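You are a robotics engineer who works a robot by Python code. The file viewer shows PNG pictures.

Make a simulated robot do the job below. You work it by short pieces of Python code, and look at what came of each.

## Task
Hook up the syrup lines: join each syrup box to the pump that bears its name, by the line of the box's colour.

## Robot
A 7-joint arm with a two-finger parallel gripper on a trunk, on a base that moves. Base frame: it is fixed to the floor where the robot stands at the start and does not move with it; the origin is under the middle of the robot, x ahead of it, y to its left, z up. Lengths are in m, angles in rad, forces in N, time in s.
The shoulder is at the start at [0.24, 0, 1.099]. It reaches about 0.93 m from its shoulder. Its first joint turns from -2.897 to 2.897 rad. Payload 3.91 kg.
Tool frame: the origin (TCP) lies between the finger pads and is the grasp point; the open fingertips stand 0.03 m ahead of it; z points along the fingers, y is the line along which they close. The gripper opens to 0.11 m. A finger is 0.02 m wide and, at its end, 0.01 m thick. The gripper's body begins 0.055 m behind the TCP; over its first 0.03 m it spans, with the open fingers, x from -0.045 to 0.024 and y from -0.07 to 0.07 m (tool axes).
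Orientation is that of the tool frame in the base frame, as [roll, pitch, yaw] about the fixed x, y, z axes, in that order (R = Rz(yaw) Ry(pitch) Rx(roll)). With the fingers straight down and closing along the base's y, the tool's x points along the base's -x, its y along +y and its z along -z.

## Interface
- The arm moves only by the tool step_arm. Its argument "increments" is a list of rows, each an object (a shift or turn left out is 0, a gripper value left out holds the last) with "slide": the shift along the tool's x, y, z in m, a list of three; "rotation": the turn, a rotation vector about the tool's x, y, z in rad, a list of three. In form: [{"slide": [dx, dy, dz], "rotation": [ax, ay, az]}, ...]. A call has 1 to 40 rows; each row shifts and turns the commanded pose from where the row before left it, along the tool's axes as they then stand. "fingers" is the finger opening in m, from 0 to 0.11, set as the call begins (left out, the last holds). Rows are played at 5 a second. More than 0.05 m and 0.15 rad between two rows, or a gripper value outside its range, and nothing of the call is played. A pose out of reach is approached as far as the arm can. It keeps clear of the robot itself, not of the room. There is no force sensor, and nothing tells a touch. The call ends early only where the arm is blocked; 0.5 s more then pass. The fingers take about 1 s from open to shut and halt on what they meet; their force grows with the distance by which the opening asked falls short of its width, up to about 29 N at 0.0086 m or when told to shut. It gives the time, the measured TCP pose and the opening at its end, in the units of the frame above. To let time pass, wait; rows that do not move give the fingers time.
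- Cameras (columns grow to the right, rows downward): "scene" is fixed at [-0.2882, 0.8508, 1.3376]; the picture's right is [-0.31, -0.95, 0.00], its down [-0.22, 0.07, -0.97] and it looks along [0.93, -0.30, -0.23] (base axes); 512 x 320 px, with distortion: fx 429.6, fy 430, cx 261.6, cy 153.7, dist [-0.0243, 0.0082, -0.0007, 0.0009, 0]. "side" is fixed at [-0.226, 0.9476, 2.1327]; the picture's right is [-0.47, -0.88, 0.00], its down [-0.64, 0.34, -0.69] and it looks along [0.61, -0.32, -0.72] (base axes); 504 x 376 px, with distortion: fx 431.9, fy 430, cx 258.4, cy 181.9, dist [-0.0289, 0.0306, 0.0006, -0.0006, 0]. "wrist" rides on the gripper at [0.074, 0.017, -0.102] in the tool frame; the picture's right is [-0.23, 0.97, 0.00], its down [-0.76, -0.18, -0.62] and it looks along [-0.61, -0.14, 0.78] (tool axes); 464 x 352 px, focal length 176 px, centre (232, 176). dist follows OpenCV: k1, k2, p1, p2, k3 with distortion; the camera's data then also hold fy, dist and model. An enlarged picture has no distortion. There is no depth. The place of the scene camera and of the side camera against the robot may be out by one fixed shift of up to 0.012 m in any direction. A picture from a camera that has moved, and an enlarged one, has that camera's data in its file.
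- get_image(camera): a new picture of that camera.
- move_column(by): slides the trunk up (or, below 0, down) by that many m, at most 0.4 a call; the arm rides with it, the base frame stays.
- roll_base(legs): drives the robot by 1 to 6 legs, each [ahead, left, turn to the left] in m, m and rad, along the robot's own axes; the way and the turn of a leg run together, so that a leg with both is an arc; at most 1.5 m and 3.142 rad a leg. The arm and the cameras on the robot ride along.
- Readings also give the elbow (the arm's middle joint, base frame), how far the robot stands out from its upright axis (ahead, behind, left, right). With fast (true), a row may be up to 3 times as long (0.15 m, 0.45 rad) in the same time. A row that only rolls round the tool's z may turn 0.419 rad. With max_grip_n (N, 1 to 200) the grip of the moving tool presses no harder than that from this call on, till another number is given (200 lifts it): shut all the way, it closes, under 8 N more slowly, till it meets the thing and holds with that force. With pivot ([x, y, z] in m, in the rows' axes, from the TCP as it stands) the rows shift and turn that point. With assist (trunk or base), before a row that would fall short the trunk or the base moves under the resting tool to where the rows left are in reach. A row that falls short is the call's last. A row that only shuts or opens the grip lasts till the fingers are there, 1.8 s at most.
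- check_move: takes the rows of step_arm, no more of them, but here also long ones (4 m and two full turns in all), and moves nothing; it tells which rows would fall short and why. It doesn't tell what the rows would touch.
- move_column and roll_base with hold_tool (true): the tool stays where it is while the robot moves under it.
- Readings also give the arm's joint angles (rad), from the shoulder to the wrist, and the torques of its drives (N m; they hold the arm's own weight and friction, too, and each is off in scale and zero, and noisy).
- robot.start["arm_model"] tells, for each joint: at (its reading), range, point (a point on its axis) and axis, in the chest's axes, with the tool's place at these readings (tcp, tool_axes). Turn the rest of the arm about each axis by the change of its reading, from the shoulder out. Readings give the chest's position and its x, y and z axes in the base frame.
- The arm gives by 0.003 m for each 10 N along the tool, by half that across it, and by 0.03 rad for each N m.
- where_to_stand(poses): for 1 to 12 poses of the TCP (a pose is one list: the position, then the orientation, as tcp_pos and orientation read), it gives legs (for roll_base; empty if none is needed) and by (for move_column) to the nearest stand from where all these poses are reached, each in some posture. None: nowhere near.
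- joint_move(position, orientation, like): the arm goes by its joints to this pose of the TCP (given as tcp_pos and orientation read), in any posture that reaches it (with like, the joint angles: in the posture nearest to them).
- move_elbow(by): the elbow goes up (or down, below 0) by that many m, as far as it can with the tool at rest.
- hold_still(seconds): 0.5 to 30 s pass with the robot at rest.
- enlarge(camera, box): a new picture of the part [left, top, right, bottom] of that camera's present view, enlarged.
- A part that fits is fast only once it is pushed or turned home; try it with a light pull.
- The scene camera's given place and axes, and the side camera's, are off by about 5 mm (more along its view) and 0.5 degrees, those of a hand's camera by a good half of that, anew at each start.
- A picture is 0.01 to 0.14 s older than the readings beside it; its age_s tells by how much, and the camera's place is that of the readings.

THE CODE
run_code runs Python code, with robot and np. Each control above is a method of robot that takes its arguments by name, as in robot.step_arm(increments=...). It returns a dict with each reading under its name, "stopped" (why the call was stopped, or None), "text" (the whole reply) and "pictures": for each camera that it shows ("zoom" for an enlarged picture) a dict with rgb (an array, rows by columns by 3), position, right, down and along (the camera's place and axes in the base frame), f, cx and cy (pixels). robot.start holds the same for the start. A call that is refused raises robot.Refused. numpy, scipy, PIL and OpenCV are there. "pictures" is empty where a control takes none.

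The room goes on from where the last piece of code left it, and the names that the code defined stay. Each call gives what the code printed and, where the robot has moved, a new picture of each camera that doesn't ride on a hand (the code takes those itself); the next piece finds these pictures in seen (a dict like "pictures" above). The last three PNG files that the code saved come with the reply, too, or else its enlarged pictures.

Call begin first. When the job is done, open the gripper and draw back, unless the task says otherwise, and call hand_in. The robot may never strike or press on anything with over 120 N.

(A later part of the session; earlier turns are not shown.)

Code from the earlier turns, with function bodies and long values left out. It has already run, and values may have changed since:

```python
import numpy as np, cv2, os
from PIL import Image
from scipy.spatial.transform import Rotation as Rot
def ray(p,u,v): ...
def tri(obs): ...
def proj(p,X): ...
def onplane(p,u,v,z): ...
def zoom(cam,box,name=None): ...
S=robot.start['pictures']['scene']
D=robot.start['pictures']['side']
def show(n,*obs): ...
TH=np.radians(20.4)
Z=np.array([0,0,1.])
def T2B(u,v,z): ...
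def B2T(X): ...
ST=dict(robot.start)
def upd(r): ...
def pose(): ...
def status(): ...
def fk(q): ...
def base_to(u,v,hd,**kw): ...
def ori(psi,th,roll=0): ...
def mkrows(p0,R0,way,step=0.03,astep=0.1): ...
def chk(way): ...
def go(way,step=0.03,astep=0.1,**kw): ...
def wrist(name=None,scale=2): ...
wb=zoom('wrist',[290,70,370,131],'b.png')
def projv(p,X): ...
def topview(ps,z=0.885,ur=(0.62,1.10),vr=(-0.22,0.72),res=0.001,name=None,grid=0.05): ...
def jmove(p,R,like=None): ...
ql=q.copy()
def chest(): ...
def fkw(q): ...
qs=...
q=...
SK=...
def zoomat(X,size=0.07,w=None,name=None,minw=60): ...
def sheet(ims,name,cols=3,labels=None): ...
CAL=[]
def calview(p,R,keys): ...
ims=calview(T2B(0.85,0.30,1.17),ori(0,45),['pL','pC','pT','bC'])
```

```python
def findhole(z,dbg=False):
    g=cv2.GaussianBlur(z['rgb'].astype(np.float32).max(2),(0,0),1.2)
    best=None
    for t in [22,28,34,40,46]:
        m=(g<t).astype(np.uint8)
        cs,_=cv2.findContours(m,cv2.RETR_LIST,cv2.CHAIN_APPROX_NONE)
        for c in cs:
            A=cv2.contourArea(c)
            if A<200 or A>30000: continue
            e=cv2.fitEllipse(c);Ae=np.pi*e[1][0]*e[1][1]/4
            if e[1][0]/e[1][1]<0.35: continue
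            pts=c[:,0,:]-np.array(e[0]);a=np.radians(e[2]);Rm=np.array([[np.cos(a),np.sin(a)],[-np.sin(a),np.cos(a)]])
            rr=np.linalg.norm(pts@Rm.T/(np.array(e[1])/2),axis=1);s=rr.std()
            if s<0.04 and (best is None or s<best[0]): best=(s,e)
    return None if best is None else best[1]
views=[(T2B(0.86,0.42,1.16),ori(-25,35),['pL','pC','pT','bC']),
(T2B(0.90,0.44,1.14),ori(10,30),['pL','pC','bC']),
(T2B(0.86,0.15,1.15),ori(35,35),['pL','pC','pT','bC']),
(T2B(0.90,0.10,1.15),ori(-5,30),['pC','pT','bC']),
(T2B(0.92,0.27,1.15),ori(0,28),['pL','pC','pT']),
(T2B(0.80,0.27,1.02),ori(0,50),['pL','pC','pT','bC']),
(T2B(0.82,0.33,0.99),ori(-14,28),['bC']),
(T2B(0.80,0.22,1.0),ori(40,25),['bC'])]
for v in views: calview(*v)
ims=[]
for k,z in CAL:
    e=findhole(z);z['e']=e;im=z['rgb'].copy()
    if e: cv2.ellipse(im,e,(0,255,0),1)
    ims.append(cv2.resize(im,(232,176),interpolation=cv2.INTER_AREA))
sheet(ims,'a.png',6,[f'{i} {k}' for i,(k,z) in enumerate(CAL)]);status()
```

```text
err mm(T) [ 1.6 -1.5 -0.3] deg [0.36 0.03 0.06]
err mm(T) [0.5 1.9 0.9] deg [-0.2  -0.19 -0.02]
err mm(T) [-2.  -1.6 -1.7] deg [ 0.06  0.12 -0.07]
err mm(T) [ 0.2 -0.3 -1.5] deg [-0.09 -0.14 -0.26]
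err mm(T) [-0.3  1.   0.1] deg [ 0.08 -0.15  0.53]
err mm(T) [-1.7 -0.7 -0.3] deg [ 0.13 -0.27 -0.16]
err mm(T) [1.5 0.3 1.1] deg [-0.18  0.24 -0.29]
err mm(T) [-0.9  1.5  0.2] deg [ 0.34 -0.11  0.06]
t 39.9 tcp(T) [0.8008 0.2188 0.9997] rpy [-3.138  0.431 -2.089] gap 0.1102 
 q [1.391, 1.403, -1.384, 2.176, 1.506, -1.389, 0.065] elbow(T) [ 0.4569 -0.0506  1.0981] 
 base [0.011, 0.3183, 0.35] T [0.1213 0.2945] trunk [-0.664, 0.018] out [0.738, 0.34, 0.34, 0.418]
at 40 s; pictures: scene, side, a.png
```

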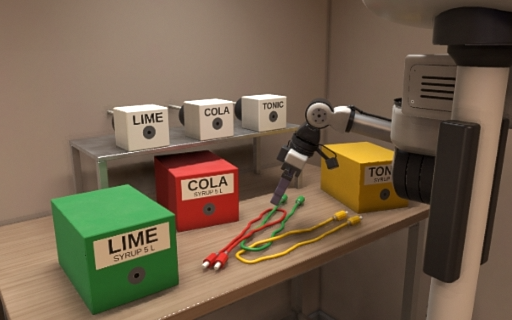

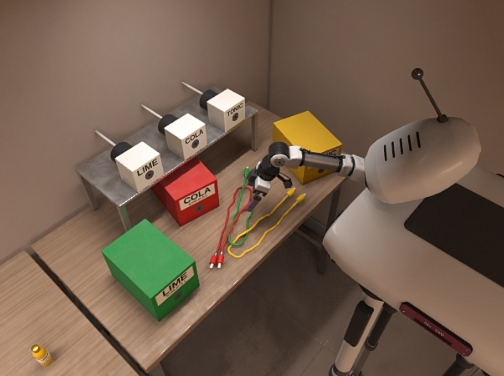

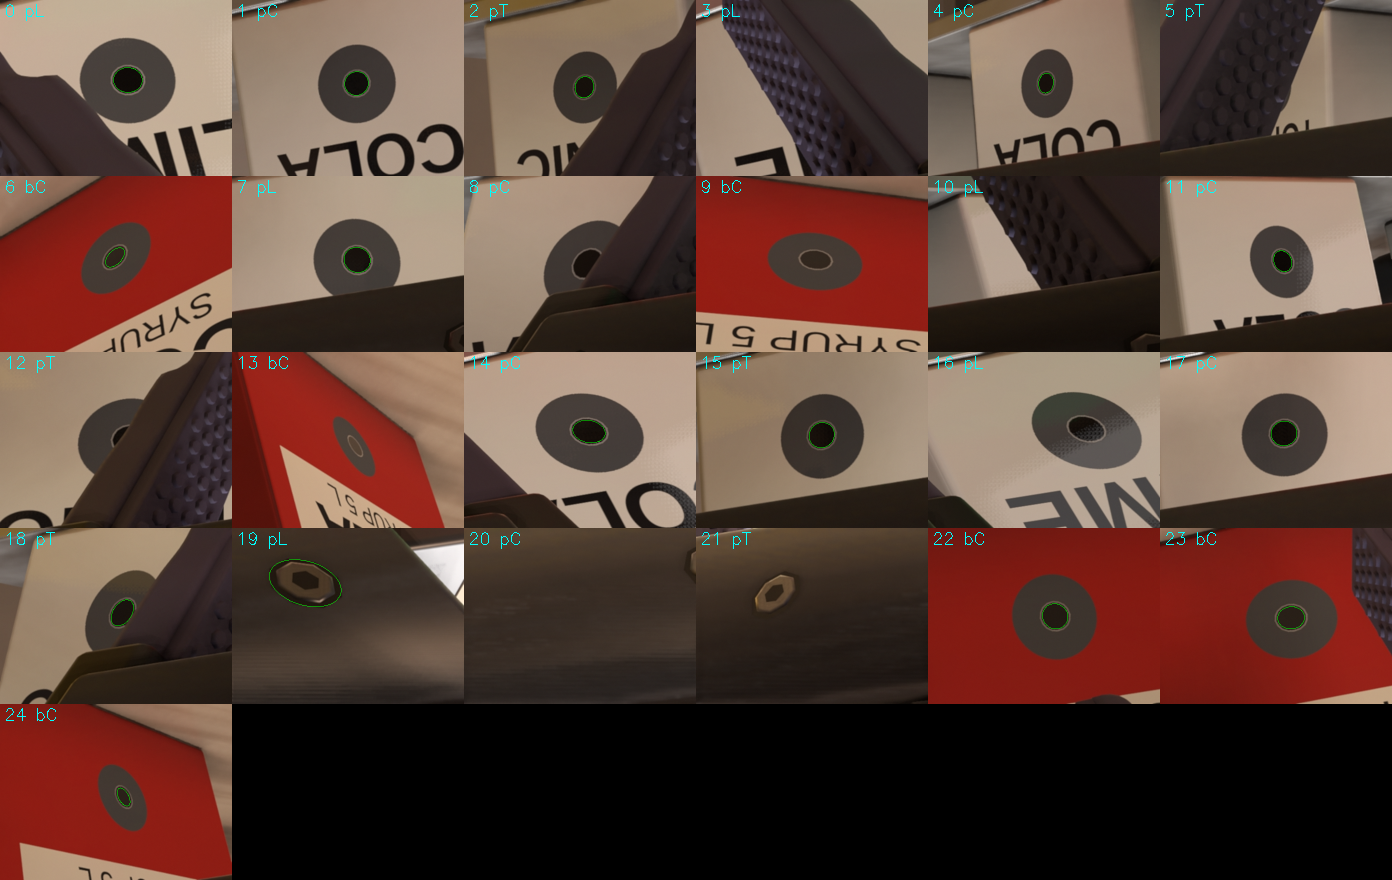

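```python
from scipy.optimize import least_squares
man={9:(238.5,168),13:(246,188),16:(317,154)}
OBS=[]
for i,(k,z) in enumerate(CAL):
    if i in man: OBS.append((k,z,man[i]))
    elif z['e'] and i!=19: OBS.append((k,z,z['e'][0]))
def camR(p): return np.column_stack([p['right'],p['down'],p['along']])
for k,z,c in OBS[:6]:
    p,R=z['tool'];print(R.T@(z['position']-p),Rot.from_matrix(R.T@camR(z)).as_rotvec())
HE=np.zeros(6)
def corr(p,he=None):
    he=HE if he is None else he
    C=camR(p);C2=C@Rot.from_rotvec(he[3:]).as_matrix();q=dict(p)
    q['position']=p['position']+C@he[:3];q['right'],q['down'],q['along']=C2.T
    return q
def ba(OBS):
    keys=sorted(set(o[0] for o in OBS))
    def f(x):
        r=[]
        for k,z,c in OBS:
            X=x[6+3*keys.index(k):9+3*keys.index(k)]
            o,d=ray(corr(z,x[:6]),*c);r+=list(np.cross(X-o,d)/0.001)
        return np.r_[r,x[:3]/0.003,x[3:6]/0.006]
    s=least_squares(f,np.r_[np.zeros(6),np.concatenate([SK[k] for k in keys])])
    sd=np.sqrt(np.diag(np.linalg.inv(s.jac.T@s.jac)))
    print('he',s.x[:6],sd[:6]);print('res',np.round(np.linalg.norm(s.fun[:-6].reshape(-1,3),axis=1),1))
    for i,k in enumerate(keys): print(k,B2T(s.x[6+3*i:9+3*i]),sd[6+3*i:9+3*i])
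    return s.x[:6],{k:s.x[6+3*i:9+3*i] for i,k in enumerate(keys)}
he,sk=ba(OBS)
for k,z,c in OBS:
    if z['e']: print(k,np.round(np.array(z['e'][1])/z['f']*((sk[k]-z['position'])@z['along'])*1000,1),end='; ')
```

```text
[ 0.0727  0.0169 -0.1047] [-0.4791 -0.6041  1.7237]
[ 0.0727  0.0169 -0.1047] [-0.4791 -0.6041  1.7237]
[ 0.0727  0.0169 -0.1047] [-0.4791 -0.6041  1.7237]
[ 0.0739  0.0175 -0.1036] [-0.4774 -0.6049  1.7225]
[ 0.0739  0.0175 -0.1036] [-0.4774 -0.6049  1.7225]
[ 0.0727  0.0184 -0.1046] [-0.4759 -0.6052  1.7256]
he [ 0.0011 -0.0005  0.0008  0.002   0.0044  0.0031] [0.0017 0.0023 0.0014 0.0042 0.0036 0.0025]
res [0.4 0.5 0.4 0.4 0.4 0.4 0.5 0.3 0.4 0.3 0.2 0.8 0.6 0.5 1.  1.4 0.2]
bC [0.9325 0.3581 0.9323] [0.0011 0.0013 0.0026]
pC [1.0147 0.2731 1.1377] [0.0012 0.0014 0.0026]
pL [1.0141 0.4742 1.1376] [0.0023 0.0023 0.0026]
pT [1.0138 0.0739 1.1385] [0.0028 0.0014 0.0027]
pL [ 9.8 11.3]; pC [10.1 10.4]; pT [ 8.9 10.3]; pC [ 7.3 10. ]; bC [ 5.7 10. ]; pL [ 9.9 10.6]; pC [ 8.1 10. ]; pC [ 8.8 13. ]; pT [ 9.6 10.3]; pC [ 9.8 10.3]; pT [ 7.3 11.5]; bC [ 9.7 10.2]; bC [ 8.7 10.5]; bC [4.8 9.5];
at 40 s; pictures: none, as the robot has not moved
```

```python
seenp=set()
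for k,z in CAL:
    p,R=z['tool'];key=tuple(p)
    if key in seenp: continue
    seenp.add(key);print(R.T@(z['position']-p),Rot.from_matrix(R.T@camR(z)).as_rotvec(), B2T(z['position']-p-R@[0.074,0.017,-0.102]))
for i in range(3):
    r=upd(robot.hold_still(seconds=0.5));w=wrist();print(ST['tcp_pos'],ST['orientation'],w['position'],w['along'],fkw(np.array(ST['joint angles']))[0])
r=robot.get_image(camera='wrist');print(r.keys())
r=upd(robot.step_arm(increments=[{}],fingers=0.016));print(r['text'],r['pictures'].keys())
w=wrist('a.png')
zf=zoom('wrist',[190,110,290,186],'b.png')
p,R=pose()
a=proj(D,p);zoom('side',[a[0]-45,a[1]-50,a[0]+45,a[1]+17],'c.png');
```

```text
[ 0.0727  0.0169 -0.1047] [-0.4791 -0.6041  1.7237] [-0.001  -0.0001  0.0028]
[ 0.0739  0.0175 -0.1036] [-0.4774 -0.6049  1.7225] [-0.0006  0.0008  0.0014]
[ 0.0727  0.0184 -0.1046] [-0.4759 -0.6052  1.7256] [-0.0004  0.0014  0.0029]
[ 0.0731  0.0155 -0.1021] [-0.4814 -0.6004  1.7226] [ 0.0014 -0.0009  0.0006]
[ 0.0725  0.0154 -0.1018] [-0.4785 -0.6033  1.7227] [ 0.0012 -0.0017  0.0006]
[ 0.0741  0.0155 -0.1024] [-0.4744 -0.6     1.7225] [-0.0003 -0.0015  0.0003]
[ 0.0755  0.0159 -0.1038] [-0.4792 -0.6039  1.7216] [-0.0023 -0.0011  0.    ]
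[ 0.0731  0.0176 -0.1036] [-0.477  -0.6054  1.7234] [0.0002 0.0005 0.0019]
[ 0.074   0.0168 -0.1022] [-0.4791 -0.6023  1.7243] [ 0.     -0.0002  0.0002]
[0.6743, 0.4842, 0.9997] [-3.138, 0.431, -2.089] [0.6049 0.3972 1.0616] [ 0.5602  0.6913 -0.4564] [0.674  0.4843 0.9988]
[0.6743, 0.4842, 0.9997] [-3.138, 0.431, -2.089] [0.6049 0.3972 1.0616] [ 0.5602  0.6913 -0.4565] [0.674  0.4843 0.9988]
[0.6743, 0.4842, 0.9997] [-3.138, 0.431, -2.089] [0.6049 0.3972 1.0616] [ 0.5602  0.6913 -0.4565] [0.674  0.4843 0.9988]
dict_keys(['stopped', 'text', 'taken', 'pictures'])
time: 42.5
tcp_pos: [0.6743, 0.4842, 0.9997]
orientation: [-3.138, 0.431, -2.089]
finger_gap: 0.0161
joint angles: [1.389, 1.403, -1.384, 2.176, 1.506, -1.389, 0.065]
joint torques: [0.38, 8.92, 6.1, 0.0, -0.18, 0.32, 0.03]
elbow: [0.4459, 0.1118, 1.0981]
joints allow a turn about the tool's z of: [2.967, -2.967]
trunk travel left (down, up): [-0.664, 0.018]
robot x, y, heading: [0.011, 0.3183, 0.35]
stands out: [0.715, 0.34, 0.34, 0.418]
chest position: [0.1421, 0.3658, 1.1514]
chest axes: [[0.9388, 0.3445, 0.0], [-0.3445, 0.9388, 0.0], [0.0, 0.0, 1.0]] dict_keys([])
at 43 s; pictures: scene, side, a.png, b.png, c.png
```

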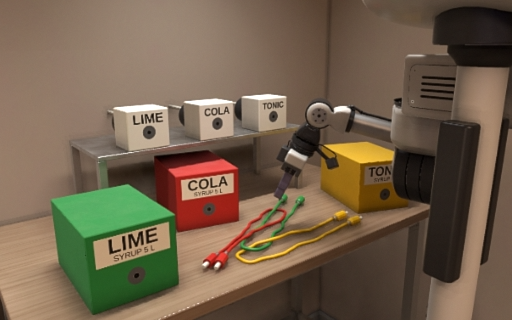

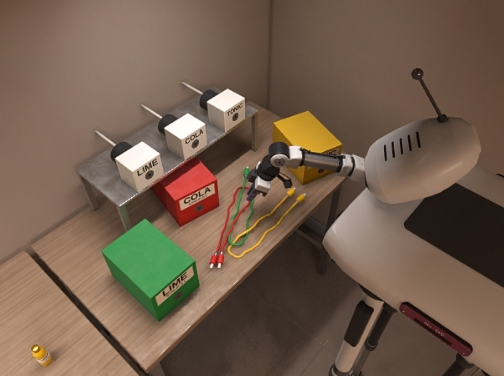

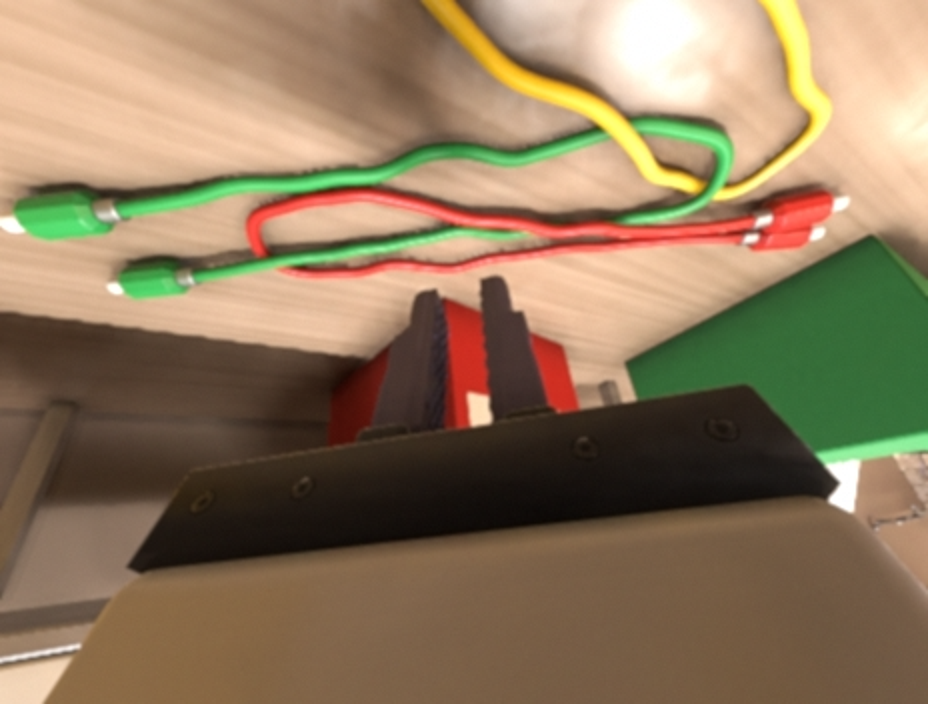

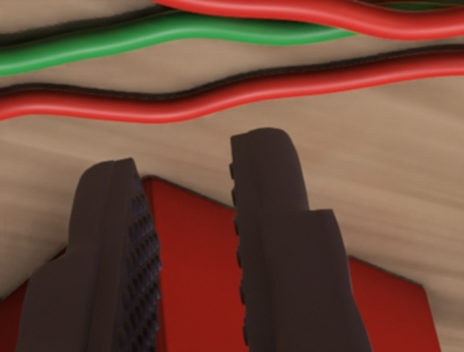

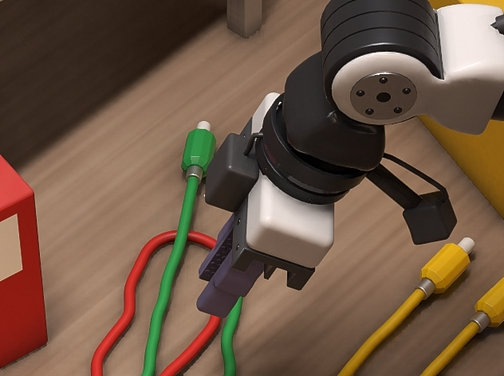

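```python
CP=np.array([0.074,0.017,-0.102])
w0=robot.start['pictures']['wrist']
CR=Rot.from_rotvec([-0.478,-0.603,1.723]).as_matrix()
print(CR.T, Rot.from_matrix(np.diag([-1,1,-1.])@camR(w0)).as_rotvec())
def toolof(w):
    C=camR(w);R=Rot.from_matrix(C@CR.T).as_matrix();return w['position']-R@CP,R
def mark(z,Xs,col=(0,255,255),he=None):
    im=np.ascontiguousarray(z['rgb']).copy()
    for X in Xs:
        a=proj(corr(z,he),X);cv2.drawMarker(im,(int(round(a[0])),int(round(a[1]))),col,cv2.MARKER_CROSS,9,1)
    return im
FZ=[]
for g in [0.016,0.06,0.11]:
    upd(robot.step_arm(increments=[{}],fingers=g));upd(robot.hold_still(seconds=0.6));w=wrist();p,R=toolof(w);gg=ST['finger_gap']
    for s in(-1,1):
        Xs=[p+R@[x,s*gg/2,0.03] for x in(0.01,-0.01)]
        z=zoomat(Xs[0],size=0.01,w=w);FZ.append((z,gg,s,Xs));print(gg,s,proj(z,Xs[0]),proj(z,Xs[1]))
sheet([mark(z,Xs) for z,g,s,Xs in FZ],'a.png',2)
```

```text
[[-0.2269  0.9739  0.0005]
 [-0.7617 -0.1771 -0.6233]
 [-0.6069 -0.1418  0.782 ]] [-0.4802 -0.604   1.7231]
0.0161 -1 [233.0333 174.8197] [278.7469 325.5831]
0.0161 1 [233.525  174.3364] [268.5189 329.7401]
0.0601 -1 [232.2089 177.5806] [291.5383 322.3398]
0.0601 1 [233.9509 176.1684] [253.1699 338.2755]
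0.11 -1 [230.4265 176.0221] [303.8624 314.3843]
0.11 1 [235.3519 177.2837] [234.9459 347.517 ]
at 47 s; pictures: scene, side, a.png
```

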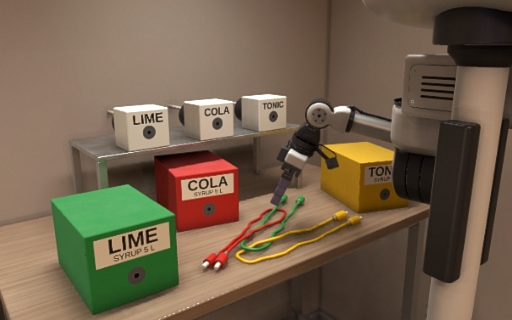

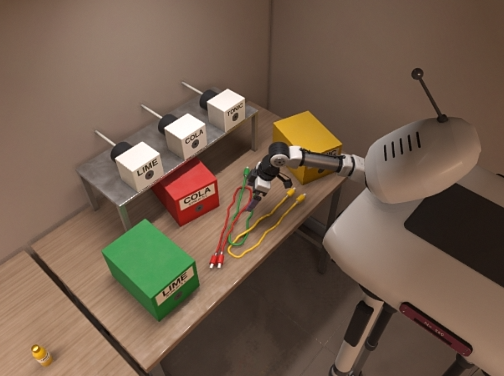

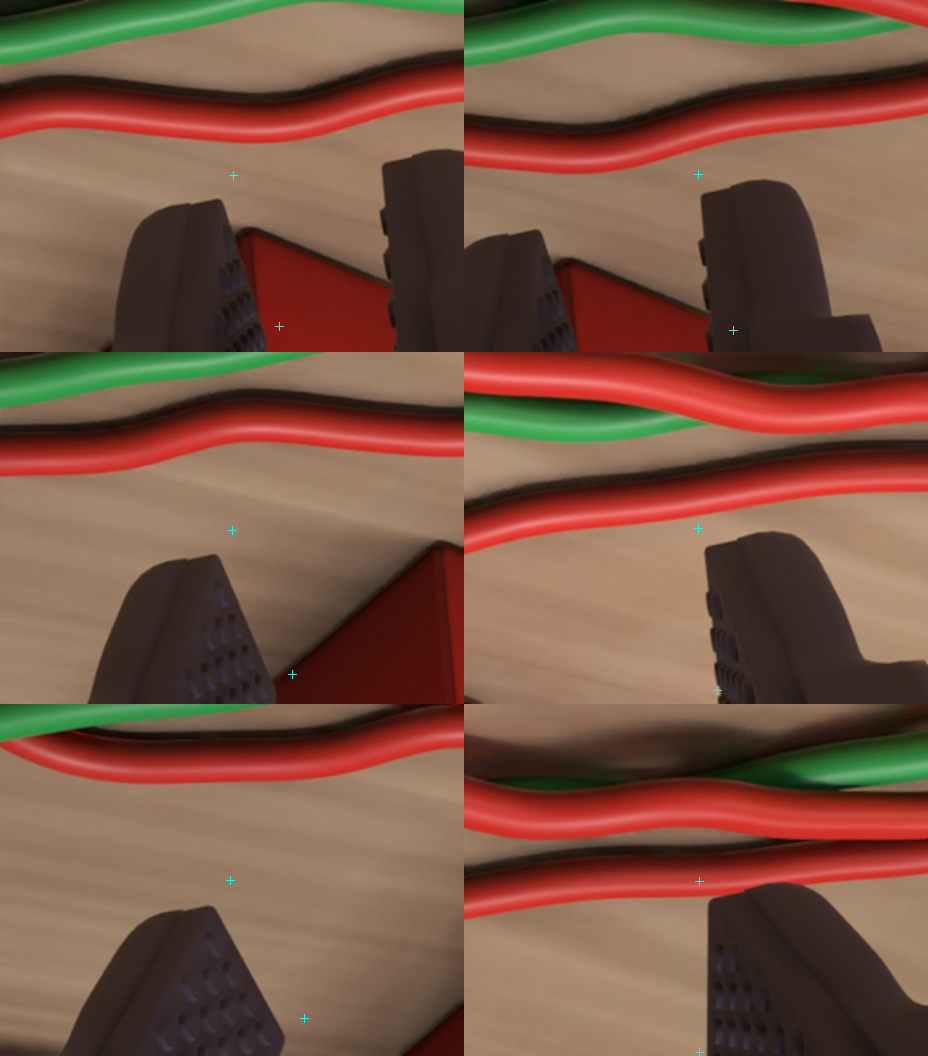

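```python
FO=[(0,0,(220,200)),(1,0,(237,194)),(2,0,(218,203)),(2,1,(277,343)),(3,0,(241,196)),(4,0,(213,202)),(4,1,(285,336)),(5,0,(244,198))]
def ba(OBS):
    keys=sorted(set(o[0] for o in OBS))
    def f(x):
        r=[]
        for k,z,c in OBS:
            X=x[7+3*keys.index(k):10+3*keys.index(k)]
            o,d=ray(corr(z,x[:6]),*c);r+=list(np.cross(X-o,d)/0.0006)
        for i,j,c in FO:
            z,g,s,Xs=FZ[i];X=Xs[j]+toolof(z)[1][:,1]*s*x[6]
            o,d=ray(corr(z,x[:6]),*c);r+=list(np.cross(X-o,d)/0.0005)
        return np.r_[r,x[:3]/0.003,x[3:6]/0.006]
    s=least_squares(f,np.r_[np.zeros(7),np.concatenate([SK[k] for k in keys])])
    sd=np.sqrt(np.diag(np.linalg.inv(s.jac.T@s.jac)))
    print('he',s.x[:7],sd[:7]);print('res',np.round(np.linalg.norm(s.fun[:-6].reshape(-1,3),axis=1),1))
    for i,k in enumerate(keys): print(k,B2T(s.x[7+3*i:10+3*i]),sd[7+3*i:10+3*i])
    return s.x[:6],{k:s.x[7+3*i:10+3*i] for i,k in enumerate(keys)}
HE,sk=ba(OBS);SK.update(sk)
# precise pose from the camera's data
def pose():
    return toolof(wrist())
def ppose(): return np.array(ST['tcp_pos']),Rot.from_euler('xyz',ST['orientation']).as_matrix()
# views of the two front sockets
n0=len(CAL)
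go((T2B(0.72,0.25,1.10),ori(0,25)))
calview(T2B(0.64,0.02,1.06),ori(-45,20),['bT'])
calview(T2B(0.63,-0.07,0.99),ori(-20,28),['bT'])
status()
sheet([z for k,z in CAL[n0:]],'a.png')
```

```text
he [-0.0005 -0.0022  0.0015  0.0031  0.0069  0.003   0.0009] [0.0004 0.0004 0.0007 0.0029 0.0023 0.0015 0.0002]
res [0.6 0.9 0.6 0.9 0.9 0.6 0.7 0.4 0.8 0.4 0.2 1.2 1.2 0.8 1.5 2.2 0.5 0.4
 0.1 0.5 0.7 0.2 0.4 0.8 0.4]
bC [0.9324 0.3575 0.9301] [0.0005 0.0005 0.0007]
pC [1.0146 0.2725 1.1356] [0.0006 0.0005 0.0007]
pL [1.0132 0.4733 1.1356] [0.0014 0.0012 0.0008]
pT [1.0144 0.0731 1.1361] [0.0016 0.0006 0.0008]
err mm(T) [ 2.5  2.  -2.4] deg [-0.12  0.29  0.19]
err mm(T) [-2.2 -4.  -0.6] deg [ 0.13 -0.11 -0.07]
err mm(T) [ -2.3 -36.3 -24.1] deg [-1.45 -2.58  9.21]
t 53.5 tcp(T) [ 0.6321 -0.0329  1.014 ] rpy [3.138 0.436 2.984] gap 0.11 
 q [2.051, 1.206, -1.278, 2.337, 1.21, -1.686, 0.641] elbow(T) [ 0.2341 -0.0231  1.0405] 
 base [0.011, 0.3183, 0.35] T [0.1213 0.2945] trunk [-0.676, 0.006] out [0.563, 0.34, 0.34, 0.392]
at 54 s; pictures: scene, side, a.png
```

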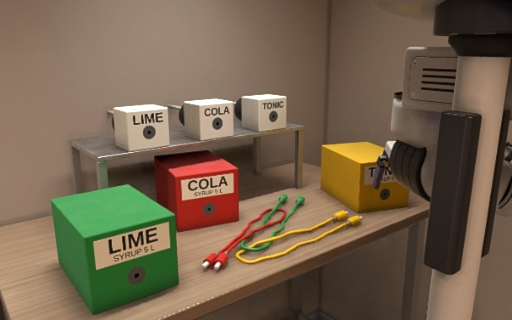

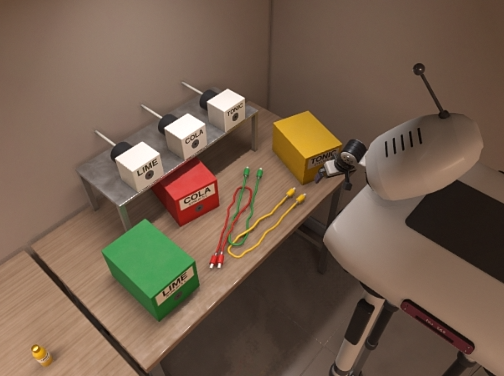

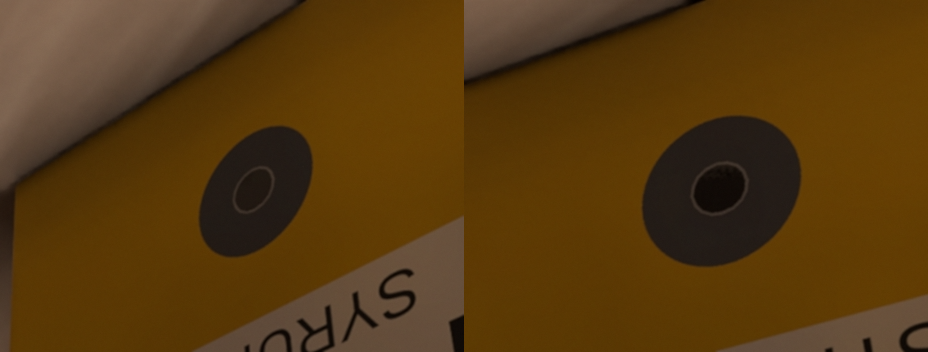

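```python
OBS+=[('bT',CAL[n0][1],(253.5,189.5)),('bT',CAL[n0+1][1],(255.5,188.5))]
X,e=tri([(corr(z),*c) for k,z,c in OBS[-2:]]);print(B2T(X),e)
def go(way,step=0.03,astep=0.1,**kw):
    if isinstance(way,tuple): way=[way]
    p,R=pose();rows=mkrows(p,R,way,step,astep)
    for i in range(0,len(rows),40):
        r=upd(robot.step_arm(increments=rows[i:i+40],**kw))
        if r.get('stopped') or not r['text'].startswith('time'): print(r['text'].split('time:')[0]);break
    p,R=pose();e=way[-1][0]-p;er=Rot.from_matrix(way[-1][1]@R.T).as_rotvec()
    print('err mm(T)',np.round(B2T(e)*1000,1),'deg',np.round(np.degrees(B2T(er)),2))
    if np.linalg.norm(e)>0.012: print(r['text']);raise RuntimeError('fell short')
    return r
way=[(T2B(0.65,0.03,1.10),ori(-20,20)),(T2B(0.74,0.25,1.10),ori(50,10)),(T2B(0.75,0.43,1.02),ori(122,10))]
chk(way)
go(way);status()
w2=wrist('a.png');zr=zoomat(T2B(0.745,0.46,0.89),0.12,name='b.png')
```

```text
[ 0.7231 -0.0991  0.9273] [0.0003738422045928731, 0.00037384220459303467]
every row is in reach
err mm(T) [-1.   6.2 -3.7] deg [-0.12 -0.14 -0.13]
t 60.1 tcp(T) [0.751  0.4238 1.0237] rpy [ 3.139  0.175 -0.654] gap 0.11 
 q [0.759, 1.508, -1.316, 2.063, 1.77, -1.705, -0.805] elbow(T) [0.6446 0.0694 1.1294] 
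 base [0.011, 0.3183, 0.35] T [0.1213 0.2945] trunk [-0.668, 0.014] out [0.702, 0.34, 0.34, 0.34]
at 60 s; pictures: scene, side, a.png, b.png
```

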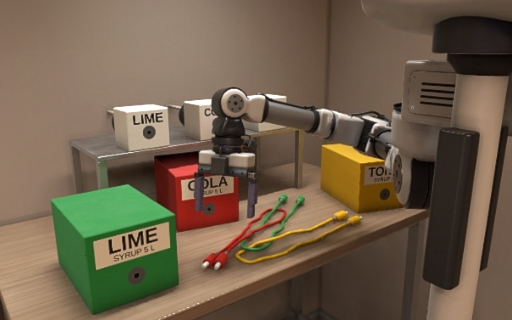

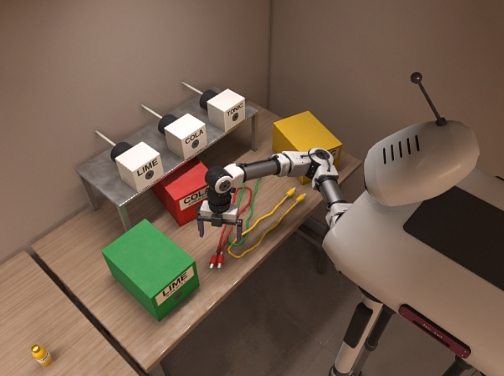

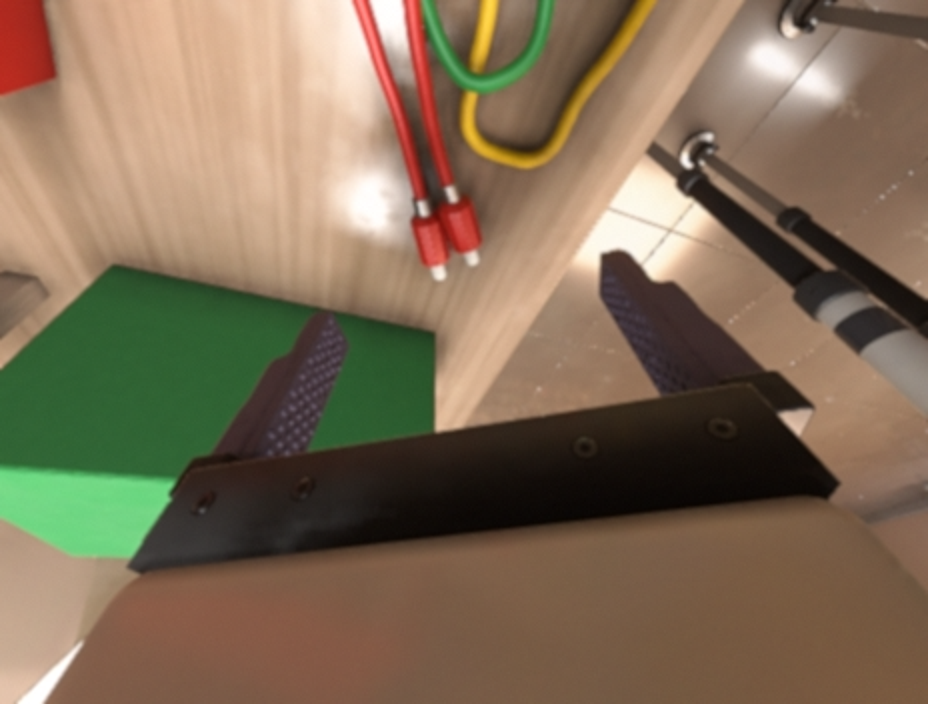

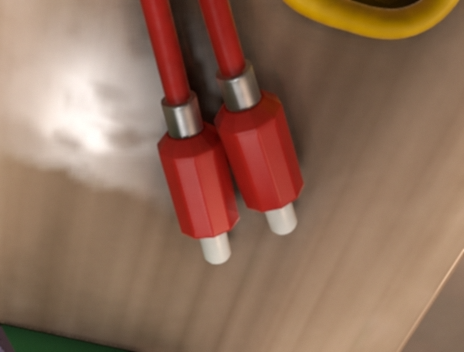

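```python
for n,a,b in [('r2 tip',(280,75),(284,224)),('r1 tip',(344,132.5),(217,254)),('r2 fer',(114,233.5),(238,87)),('r1 fer',(161,261),(182,117))]:
    X,e=tri([(corr(wb),*a),(corr(zr),*b)]);print(n,B2T(X),np.round(e,4))
r=upd(robot.move_elbow(by=0.08));status()
t=topview(corr(zr),z=0.889,ur=(0.69,0.81),vr=(0.40,0.52),res=0.0002,grid=0.01)
t2=topview(corr(wb),z=0.889,ur=(0.69,0.81),vr=(0.40,0.52),res=0.0002,grid=0.01)
sheet([t,t2],'a.png',2)
```

```text
r2 tip [0.7206 0.4711 0.8879] [0.0002 0.0002]
r1 tip [0.7403 0.4906 0.8885] [0.0002 0.0002]
r2 fer [0.7525 0.4262 0.8935] [0.0002 0.0002]
r1 fer [0.7659 0.4419 0.8901] [0.0003 0.0003]
t 61.2 tcp(T) [0.7505 0.4252 1.0222] rpy [ 3.141  0.177 -0.654] gap 0.11 
 q [0.801, 1.719, -1.447, 2.065, 1.895, -1.492, -0.86] elbow(T) [0.6302 0.0596 1.2032] 
 base [0.011, 0.3183, 0.35] T [0.1213 0.2945] trunk [-0.658, 0.024] out [0.702, 0.34, 0.34, 0.34]
at 61 s; pictures: scene, side, a.png
```

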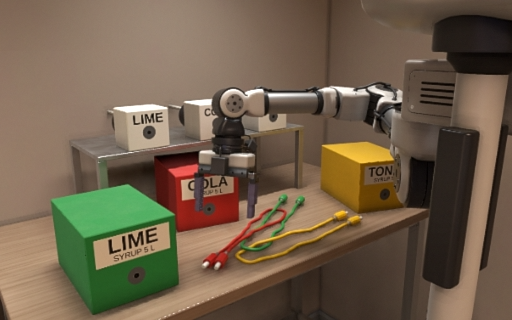

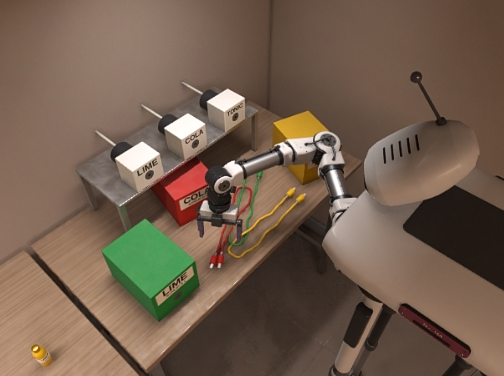

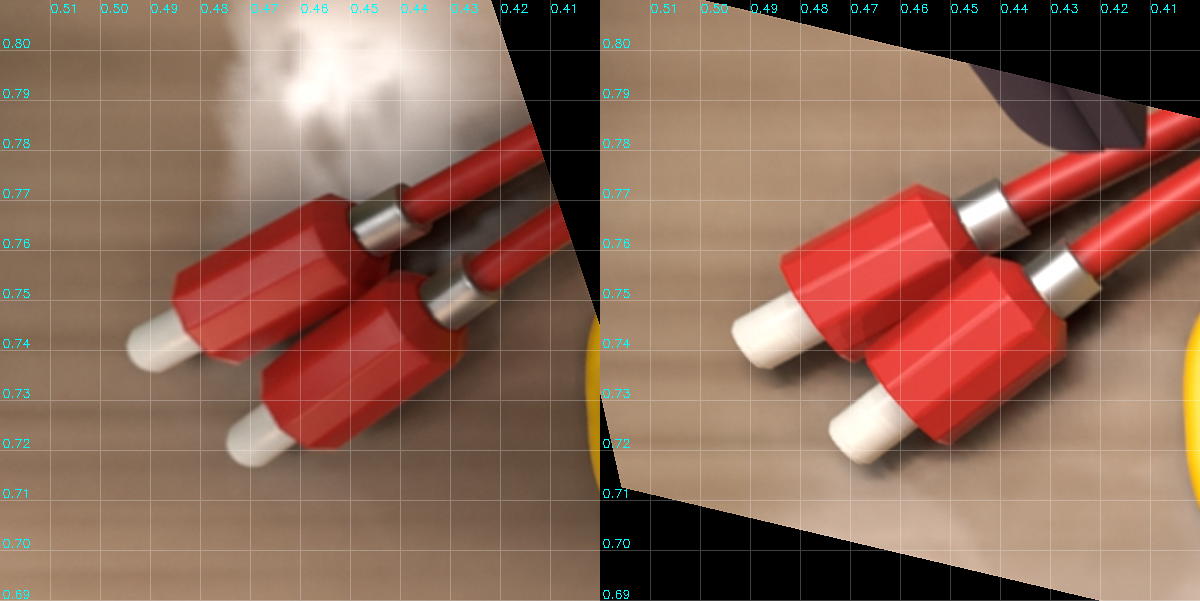

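```python
def hd(psi): a=TH+np.radians(psi);return np.array([np.cos(a),np.sin(a),0])
def settle(p,R,tol=0.0007,n=3,**kw):
    for i in range(n):
        p1,R1=pose()
        if np.linalg.norm(p-p1)<tol and np.linalg.norm(Rot.from_matrix(R@R1.T).as_rotvec())<0.006: break
        go((p,R),**kw)
def grip(g,**kw):
    r=upd(robot.step_arm(increments=[{}],fingers=g,**kw));upd(robot.hold_still(seconds=0.5));print('gap',ST['finger_gap']);return r
tipr2=T2B(0.7206,0.4711,0.888);Rg=ori(125.4,0)
Pg=tipr2-hd(125.4)*0.0012;Pg[2]=0.9115
go((Pg+Z*0.05,Rg),fingers=0.016);go((Pg+Z*0.018,Rg),step=0.015);settle(Pg+Z*0.018,Rg);status()
za=zoomat(tipr2+Z*0.005,0.07)
a=proj(S,tipr2);zb=zoom('scene',[a[0]-43,a[1]-35,a[0]+43,a[1]+19])
p,R=pose()
sheet([mark(za,[tipr2]+[Pg+R@[0.01,s*0.008,0.0235] for s in(-1,1)]),zb],'a.png',2)
```

```text
err mm(T) [0.3 0.9 1.1] deg [-0.14  0.48  0.23]
err mm(T) [-0.5 -2.2 -2. ] deg [-0.07 -0.25 -0.26]
err mm(T) [-0.3  0.2  1.2] deg [-0.1  -0.26 -0.29]
err mm(T) [ 1.9 -0.4 -1. ] deg [0.23 0.16 0.21]
err mm(T) [-0.   0.2  0.9] deg [0.15 0.07 0.12]
t 64.9 tcp(T) [0.7213 0.4699 0.9286] rpy [ 3.141 -0.002 -0.6  ] gap 0.0158 
 q [0.607, 1.698, -1.686, 2.155, 1.613, -1.408, -0.653] elbow(T) [0.6747 0.1156 1.19  ] 
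 base [0.011, 0.3183, 0.352] T [0.1213 0.2945] trunk [-0.664, 0.018] out [0.661, 0.34, 0.34, 0.34]
at 65 s; pictures: scene, side, a.png
```

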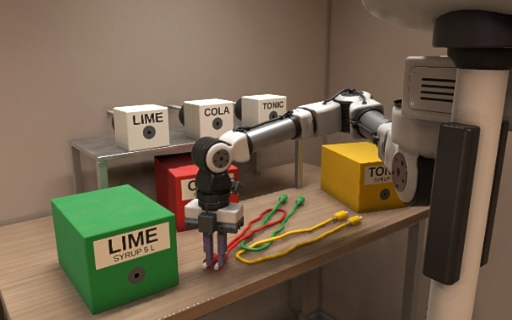

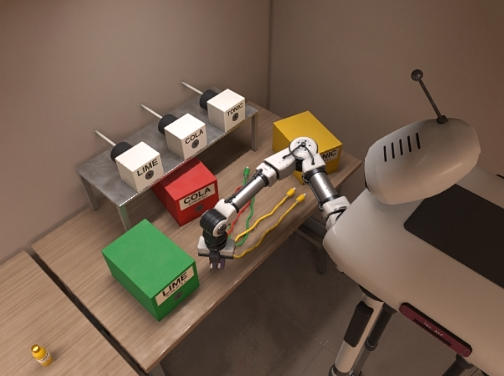

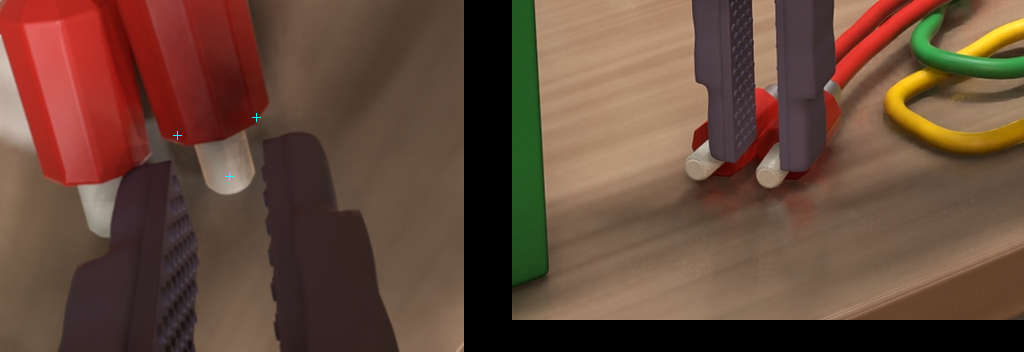

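```python
go((Pg,Rg),step=0.006)
za=zoomat(tipr2+Z*0.005,0.07)
grip(0.0,max_grip_n=25)
zb=zoomat(tipr2+Z*0.005,0.07)
go((Pg+Z*0.035,Rg),step=0.012)
zc=zoomat(tipr2+Z*0.04,0.07);print(ST['finger_gap'])
a=proj(S,tipr2+Z*0.02);zd=zoom('scene',[a[0]-43,a[1]-35,a[0]+43,a[1]+19])
sheet([za,zb,zc,zd],'a.png',2)
```

```text
err mm(T) [-1.2  0.4  0.1] deg [-0.12 -0.15  0.19]
gap 0.009
err mm(T) [-0.2  1.5 -0.2] deg [-0.38 -0.38 -0.41]
0.009
at 69 s; pictures: scene, side, a.png
```

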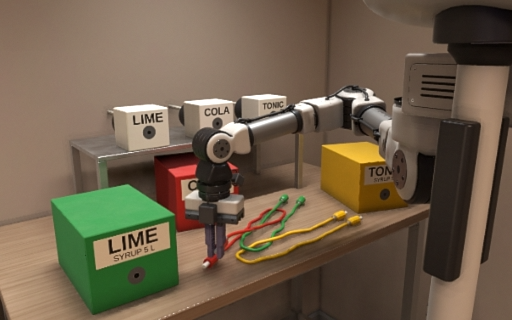

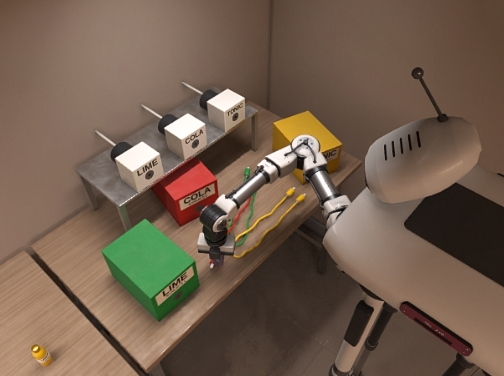

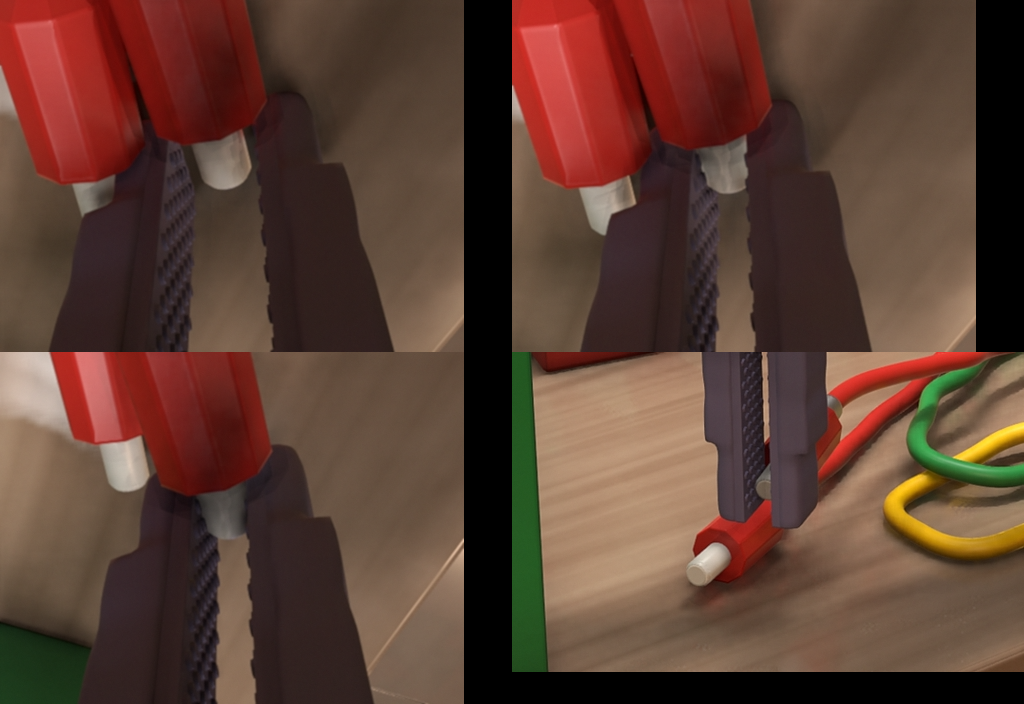

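```python
def views(Xs=T2B(0.85,0.25,0.95),ws=230,wd=170,name='a.png'):
    a=proj(S,Xs);hs=ws*320/512;x=np.clip(a[0],ws/2,512-ws/2);y=np.clip(a[1],hs/2,320-hs/2);zs=zoom('scene',[x-ws/2,y-hs/2,x+ws/2,y+hs/2])
    a=proj(D,Xs);hh=wd*376/504;x=np.clip(a[0],wd/2,504-wd/2);y=np.clip(a[1],hh/2,376-hh/2);zd=zoom('side',[x-wd/2,y-hh/2,x+wd/2,y+hh/2])
    sheet([cv2.resize(i['rgb'],None,fx=1.4,fy=1.4,interpolation=cv2.INTER_CUBIC) for i in(zs,zd)],name,2);return zs,zd
go([(T2B(0.73,0.44,1.02),ori(125,0)),(T2B(0.75,0.33,1.11),ori(120,0)),(T2B(0.76,0.22,1.15),ori(120,0))],step=0.02);status()
views();w=wrist('b.png')
```

```text
err mm(T) [-0.1 -2.  -1.8] deg [0.53 0.17 0.23]
t 72.9 tcp(T) [0.7601 0.222  1.1518] rpy [ 3.141 -0.005 -0.694] gap 0.009 
 q [1.211, 1.827, -1.175, 1.976, 1.967, -1.82, -1.232] elbow(T) [ 0.5073 -0.0199  1.256 ] 
 base [0.011, 0.3183, 0.352] T [0.1213 0.2945] trunk [-0.664, 0.018] out [0.701, 0.34, 0.34, 0.381]
at 73 s; pictures: scene, side, a.png, b.png
```

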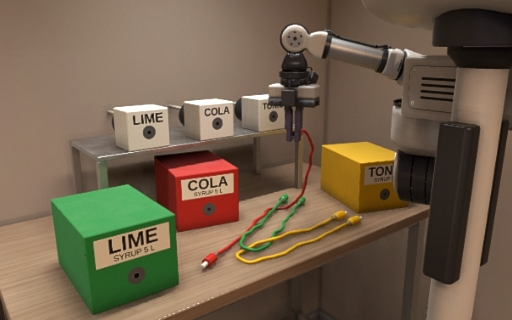

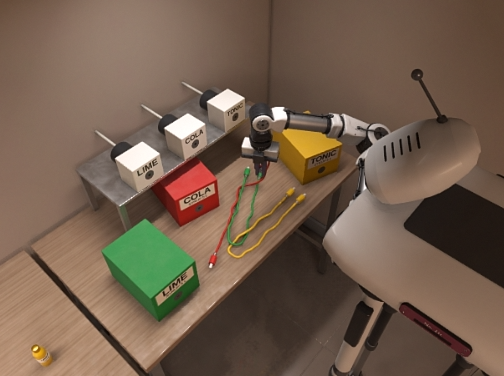

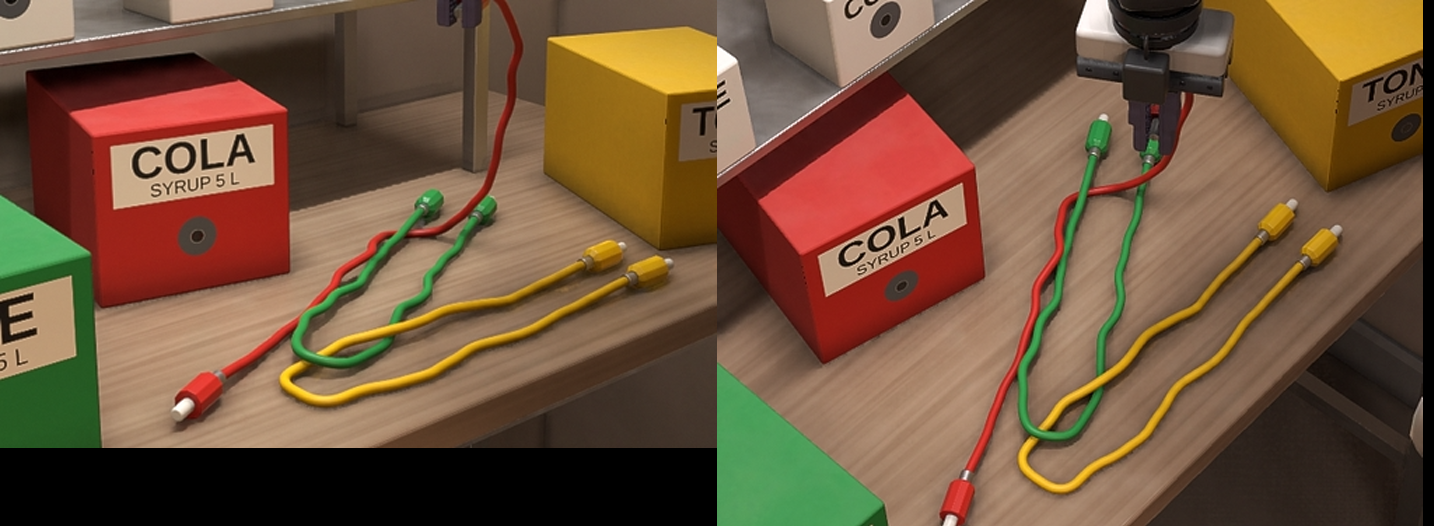

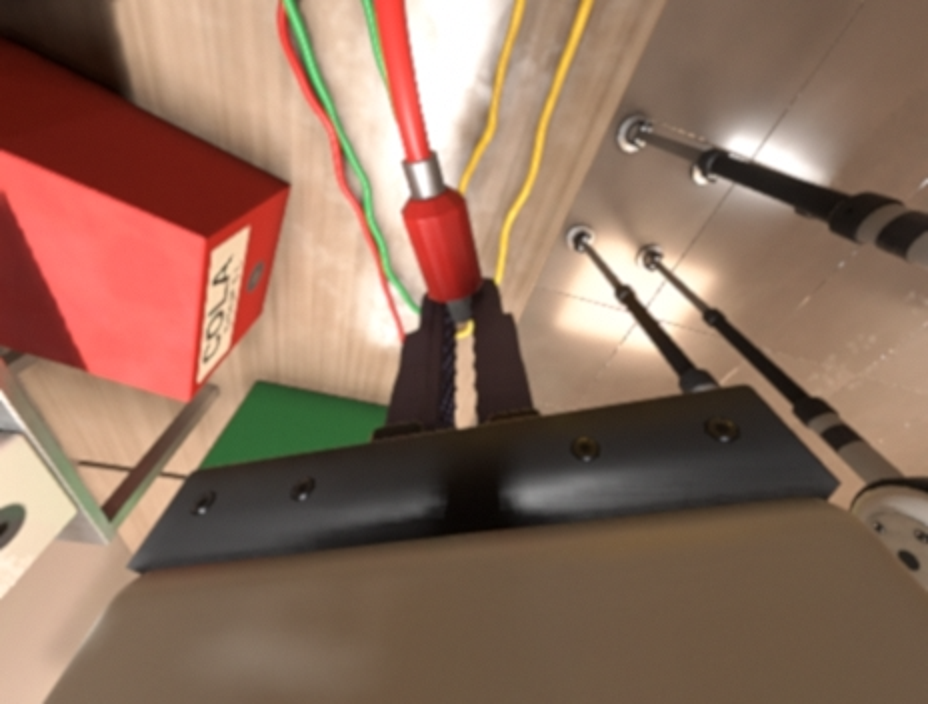

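```python
go([(T2B(0.74,0.15,1.10),ori(100,0)),(T2B(0.77,0.14,1.03),ori(75,0)),(T2B(0.825,0.145,0.96),ori(50,0))],step=0.015);status()
views(T2B(0.83,0.15,0.93));w=wrist('b.png')
```

```text
err mm(T) [1.3 1.2 1.5] deg [-0.18  0.06 -0.05]
t 77.3 tcp(T) [0.8237 0.1438 0.9585] rpy [ 3.141  0.004 -1.91 ] gap 0.009 
 q [1.234, 1.7, -1.627, 1.859, 1.681, -1.477, -0.264] elbow(T) [ 0.5087 -0.0351  1.1933] 
 base [0.011, 0.3183, 0.35] T [0.1213 0.2945] trunk [-0.664, 0.018] out [0.763, 0.34, 0.34, 0.397]
at 77 s; pictures: scene, side, a.png, b.png
```

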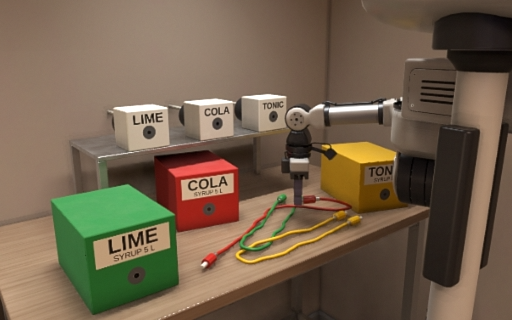

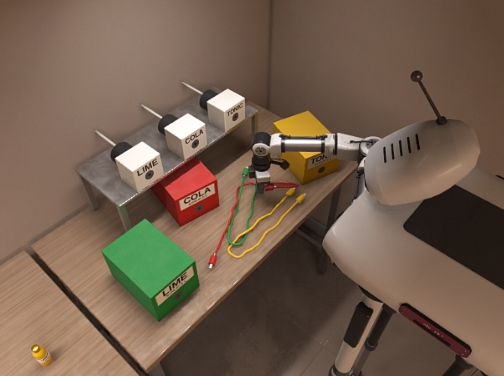

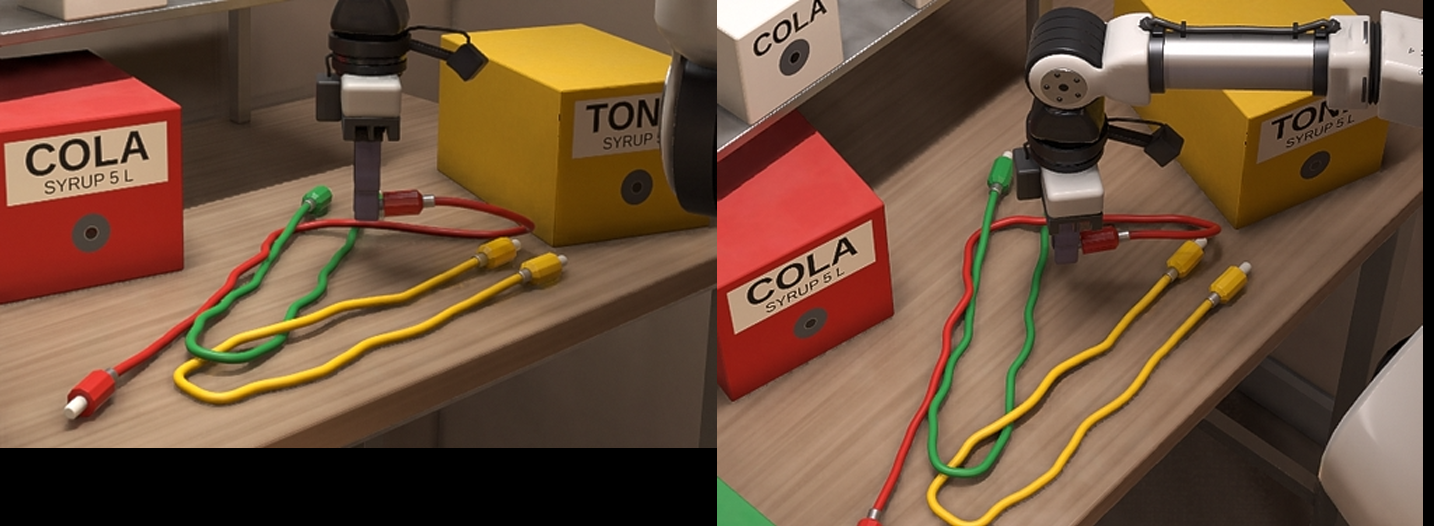

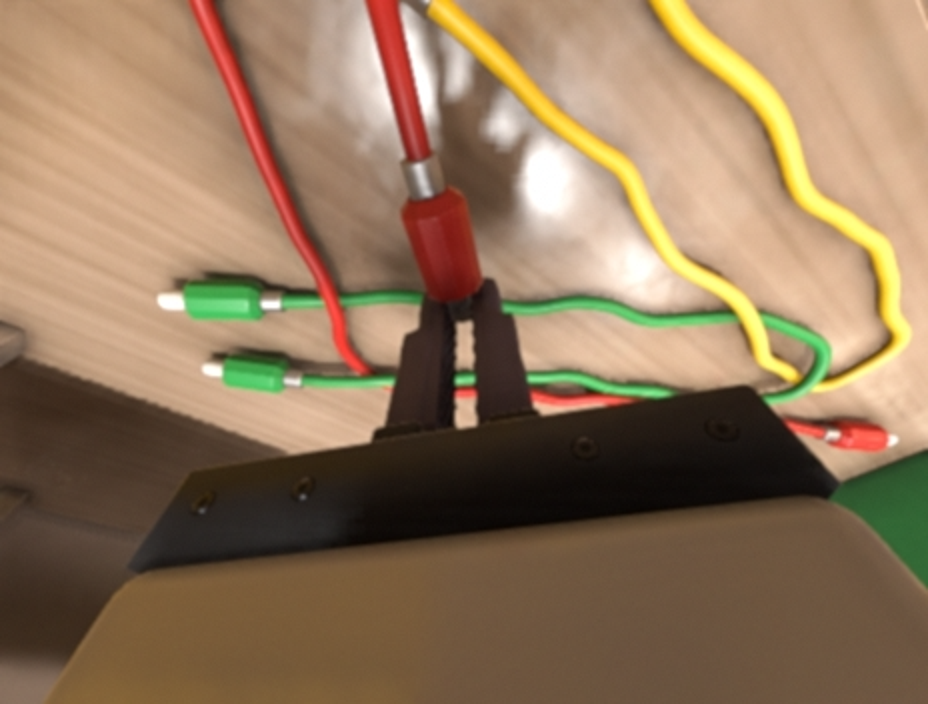

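```python
topview([corr(w)],z=0.883,ur=(0.66,1.02),vr=(-0.05,0.40),res=0.0006,name='a.png');
```

```text
at 77 s; pictures: a.png
```

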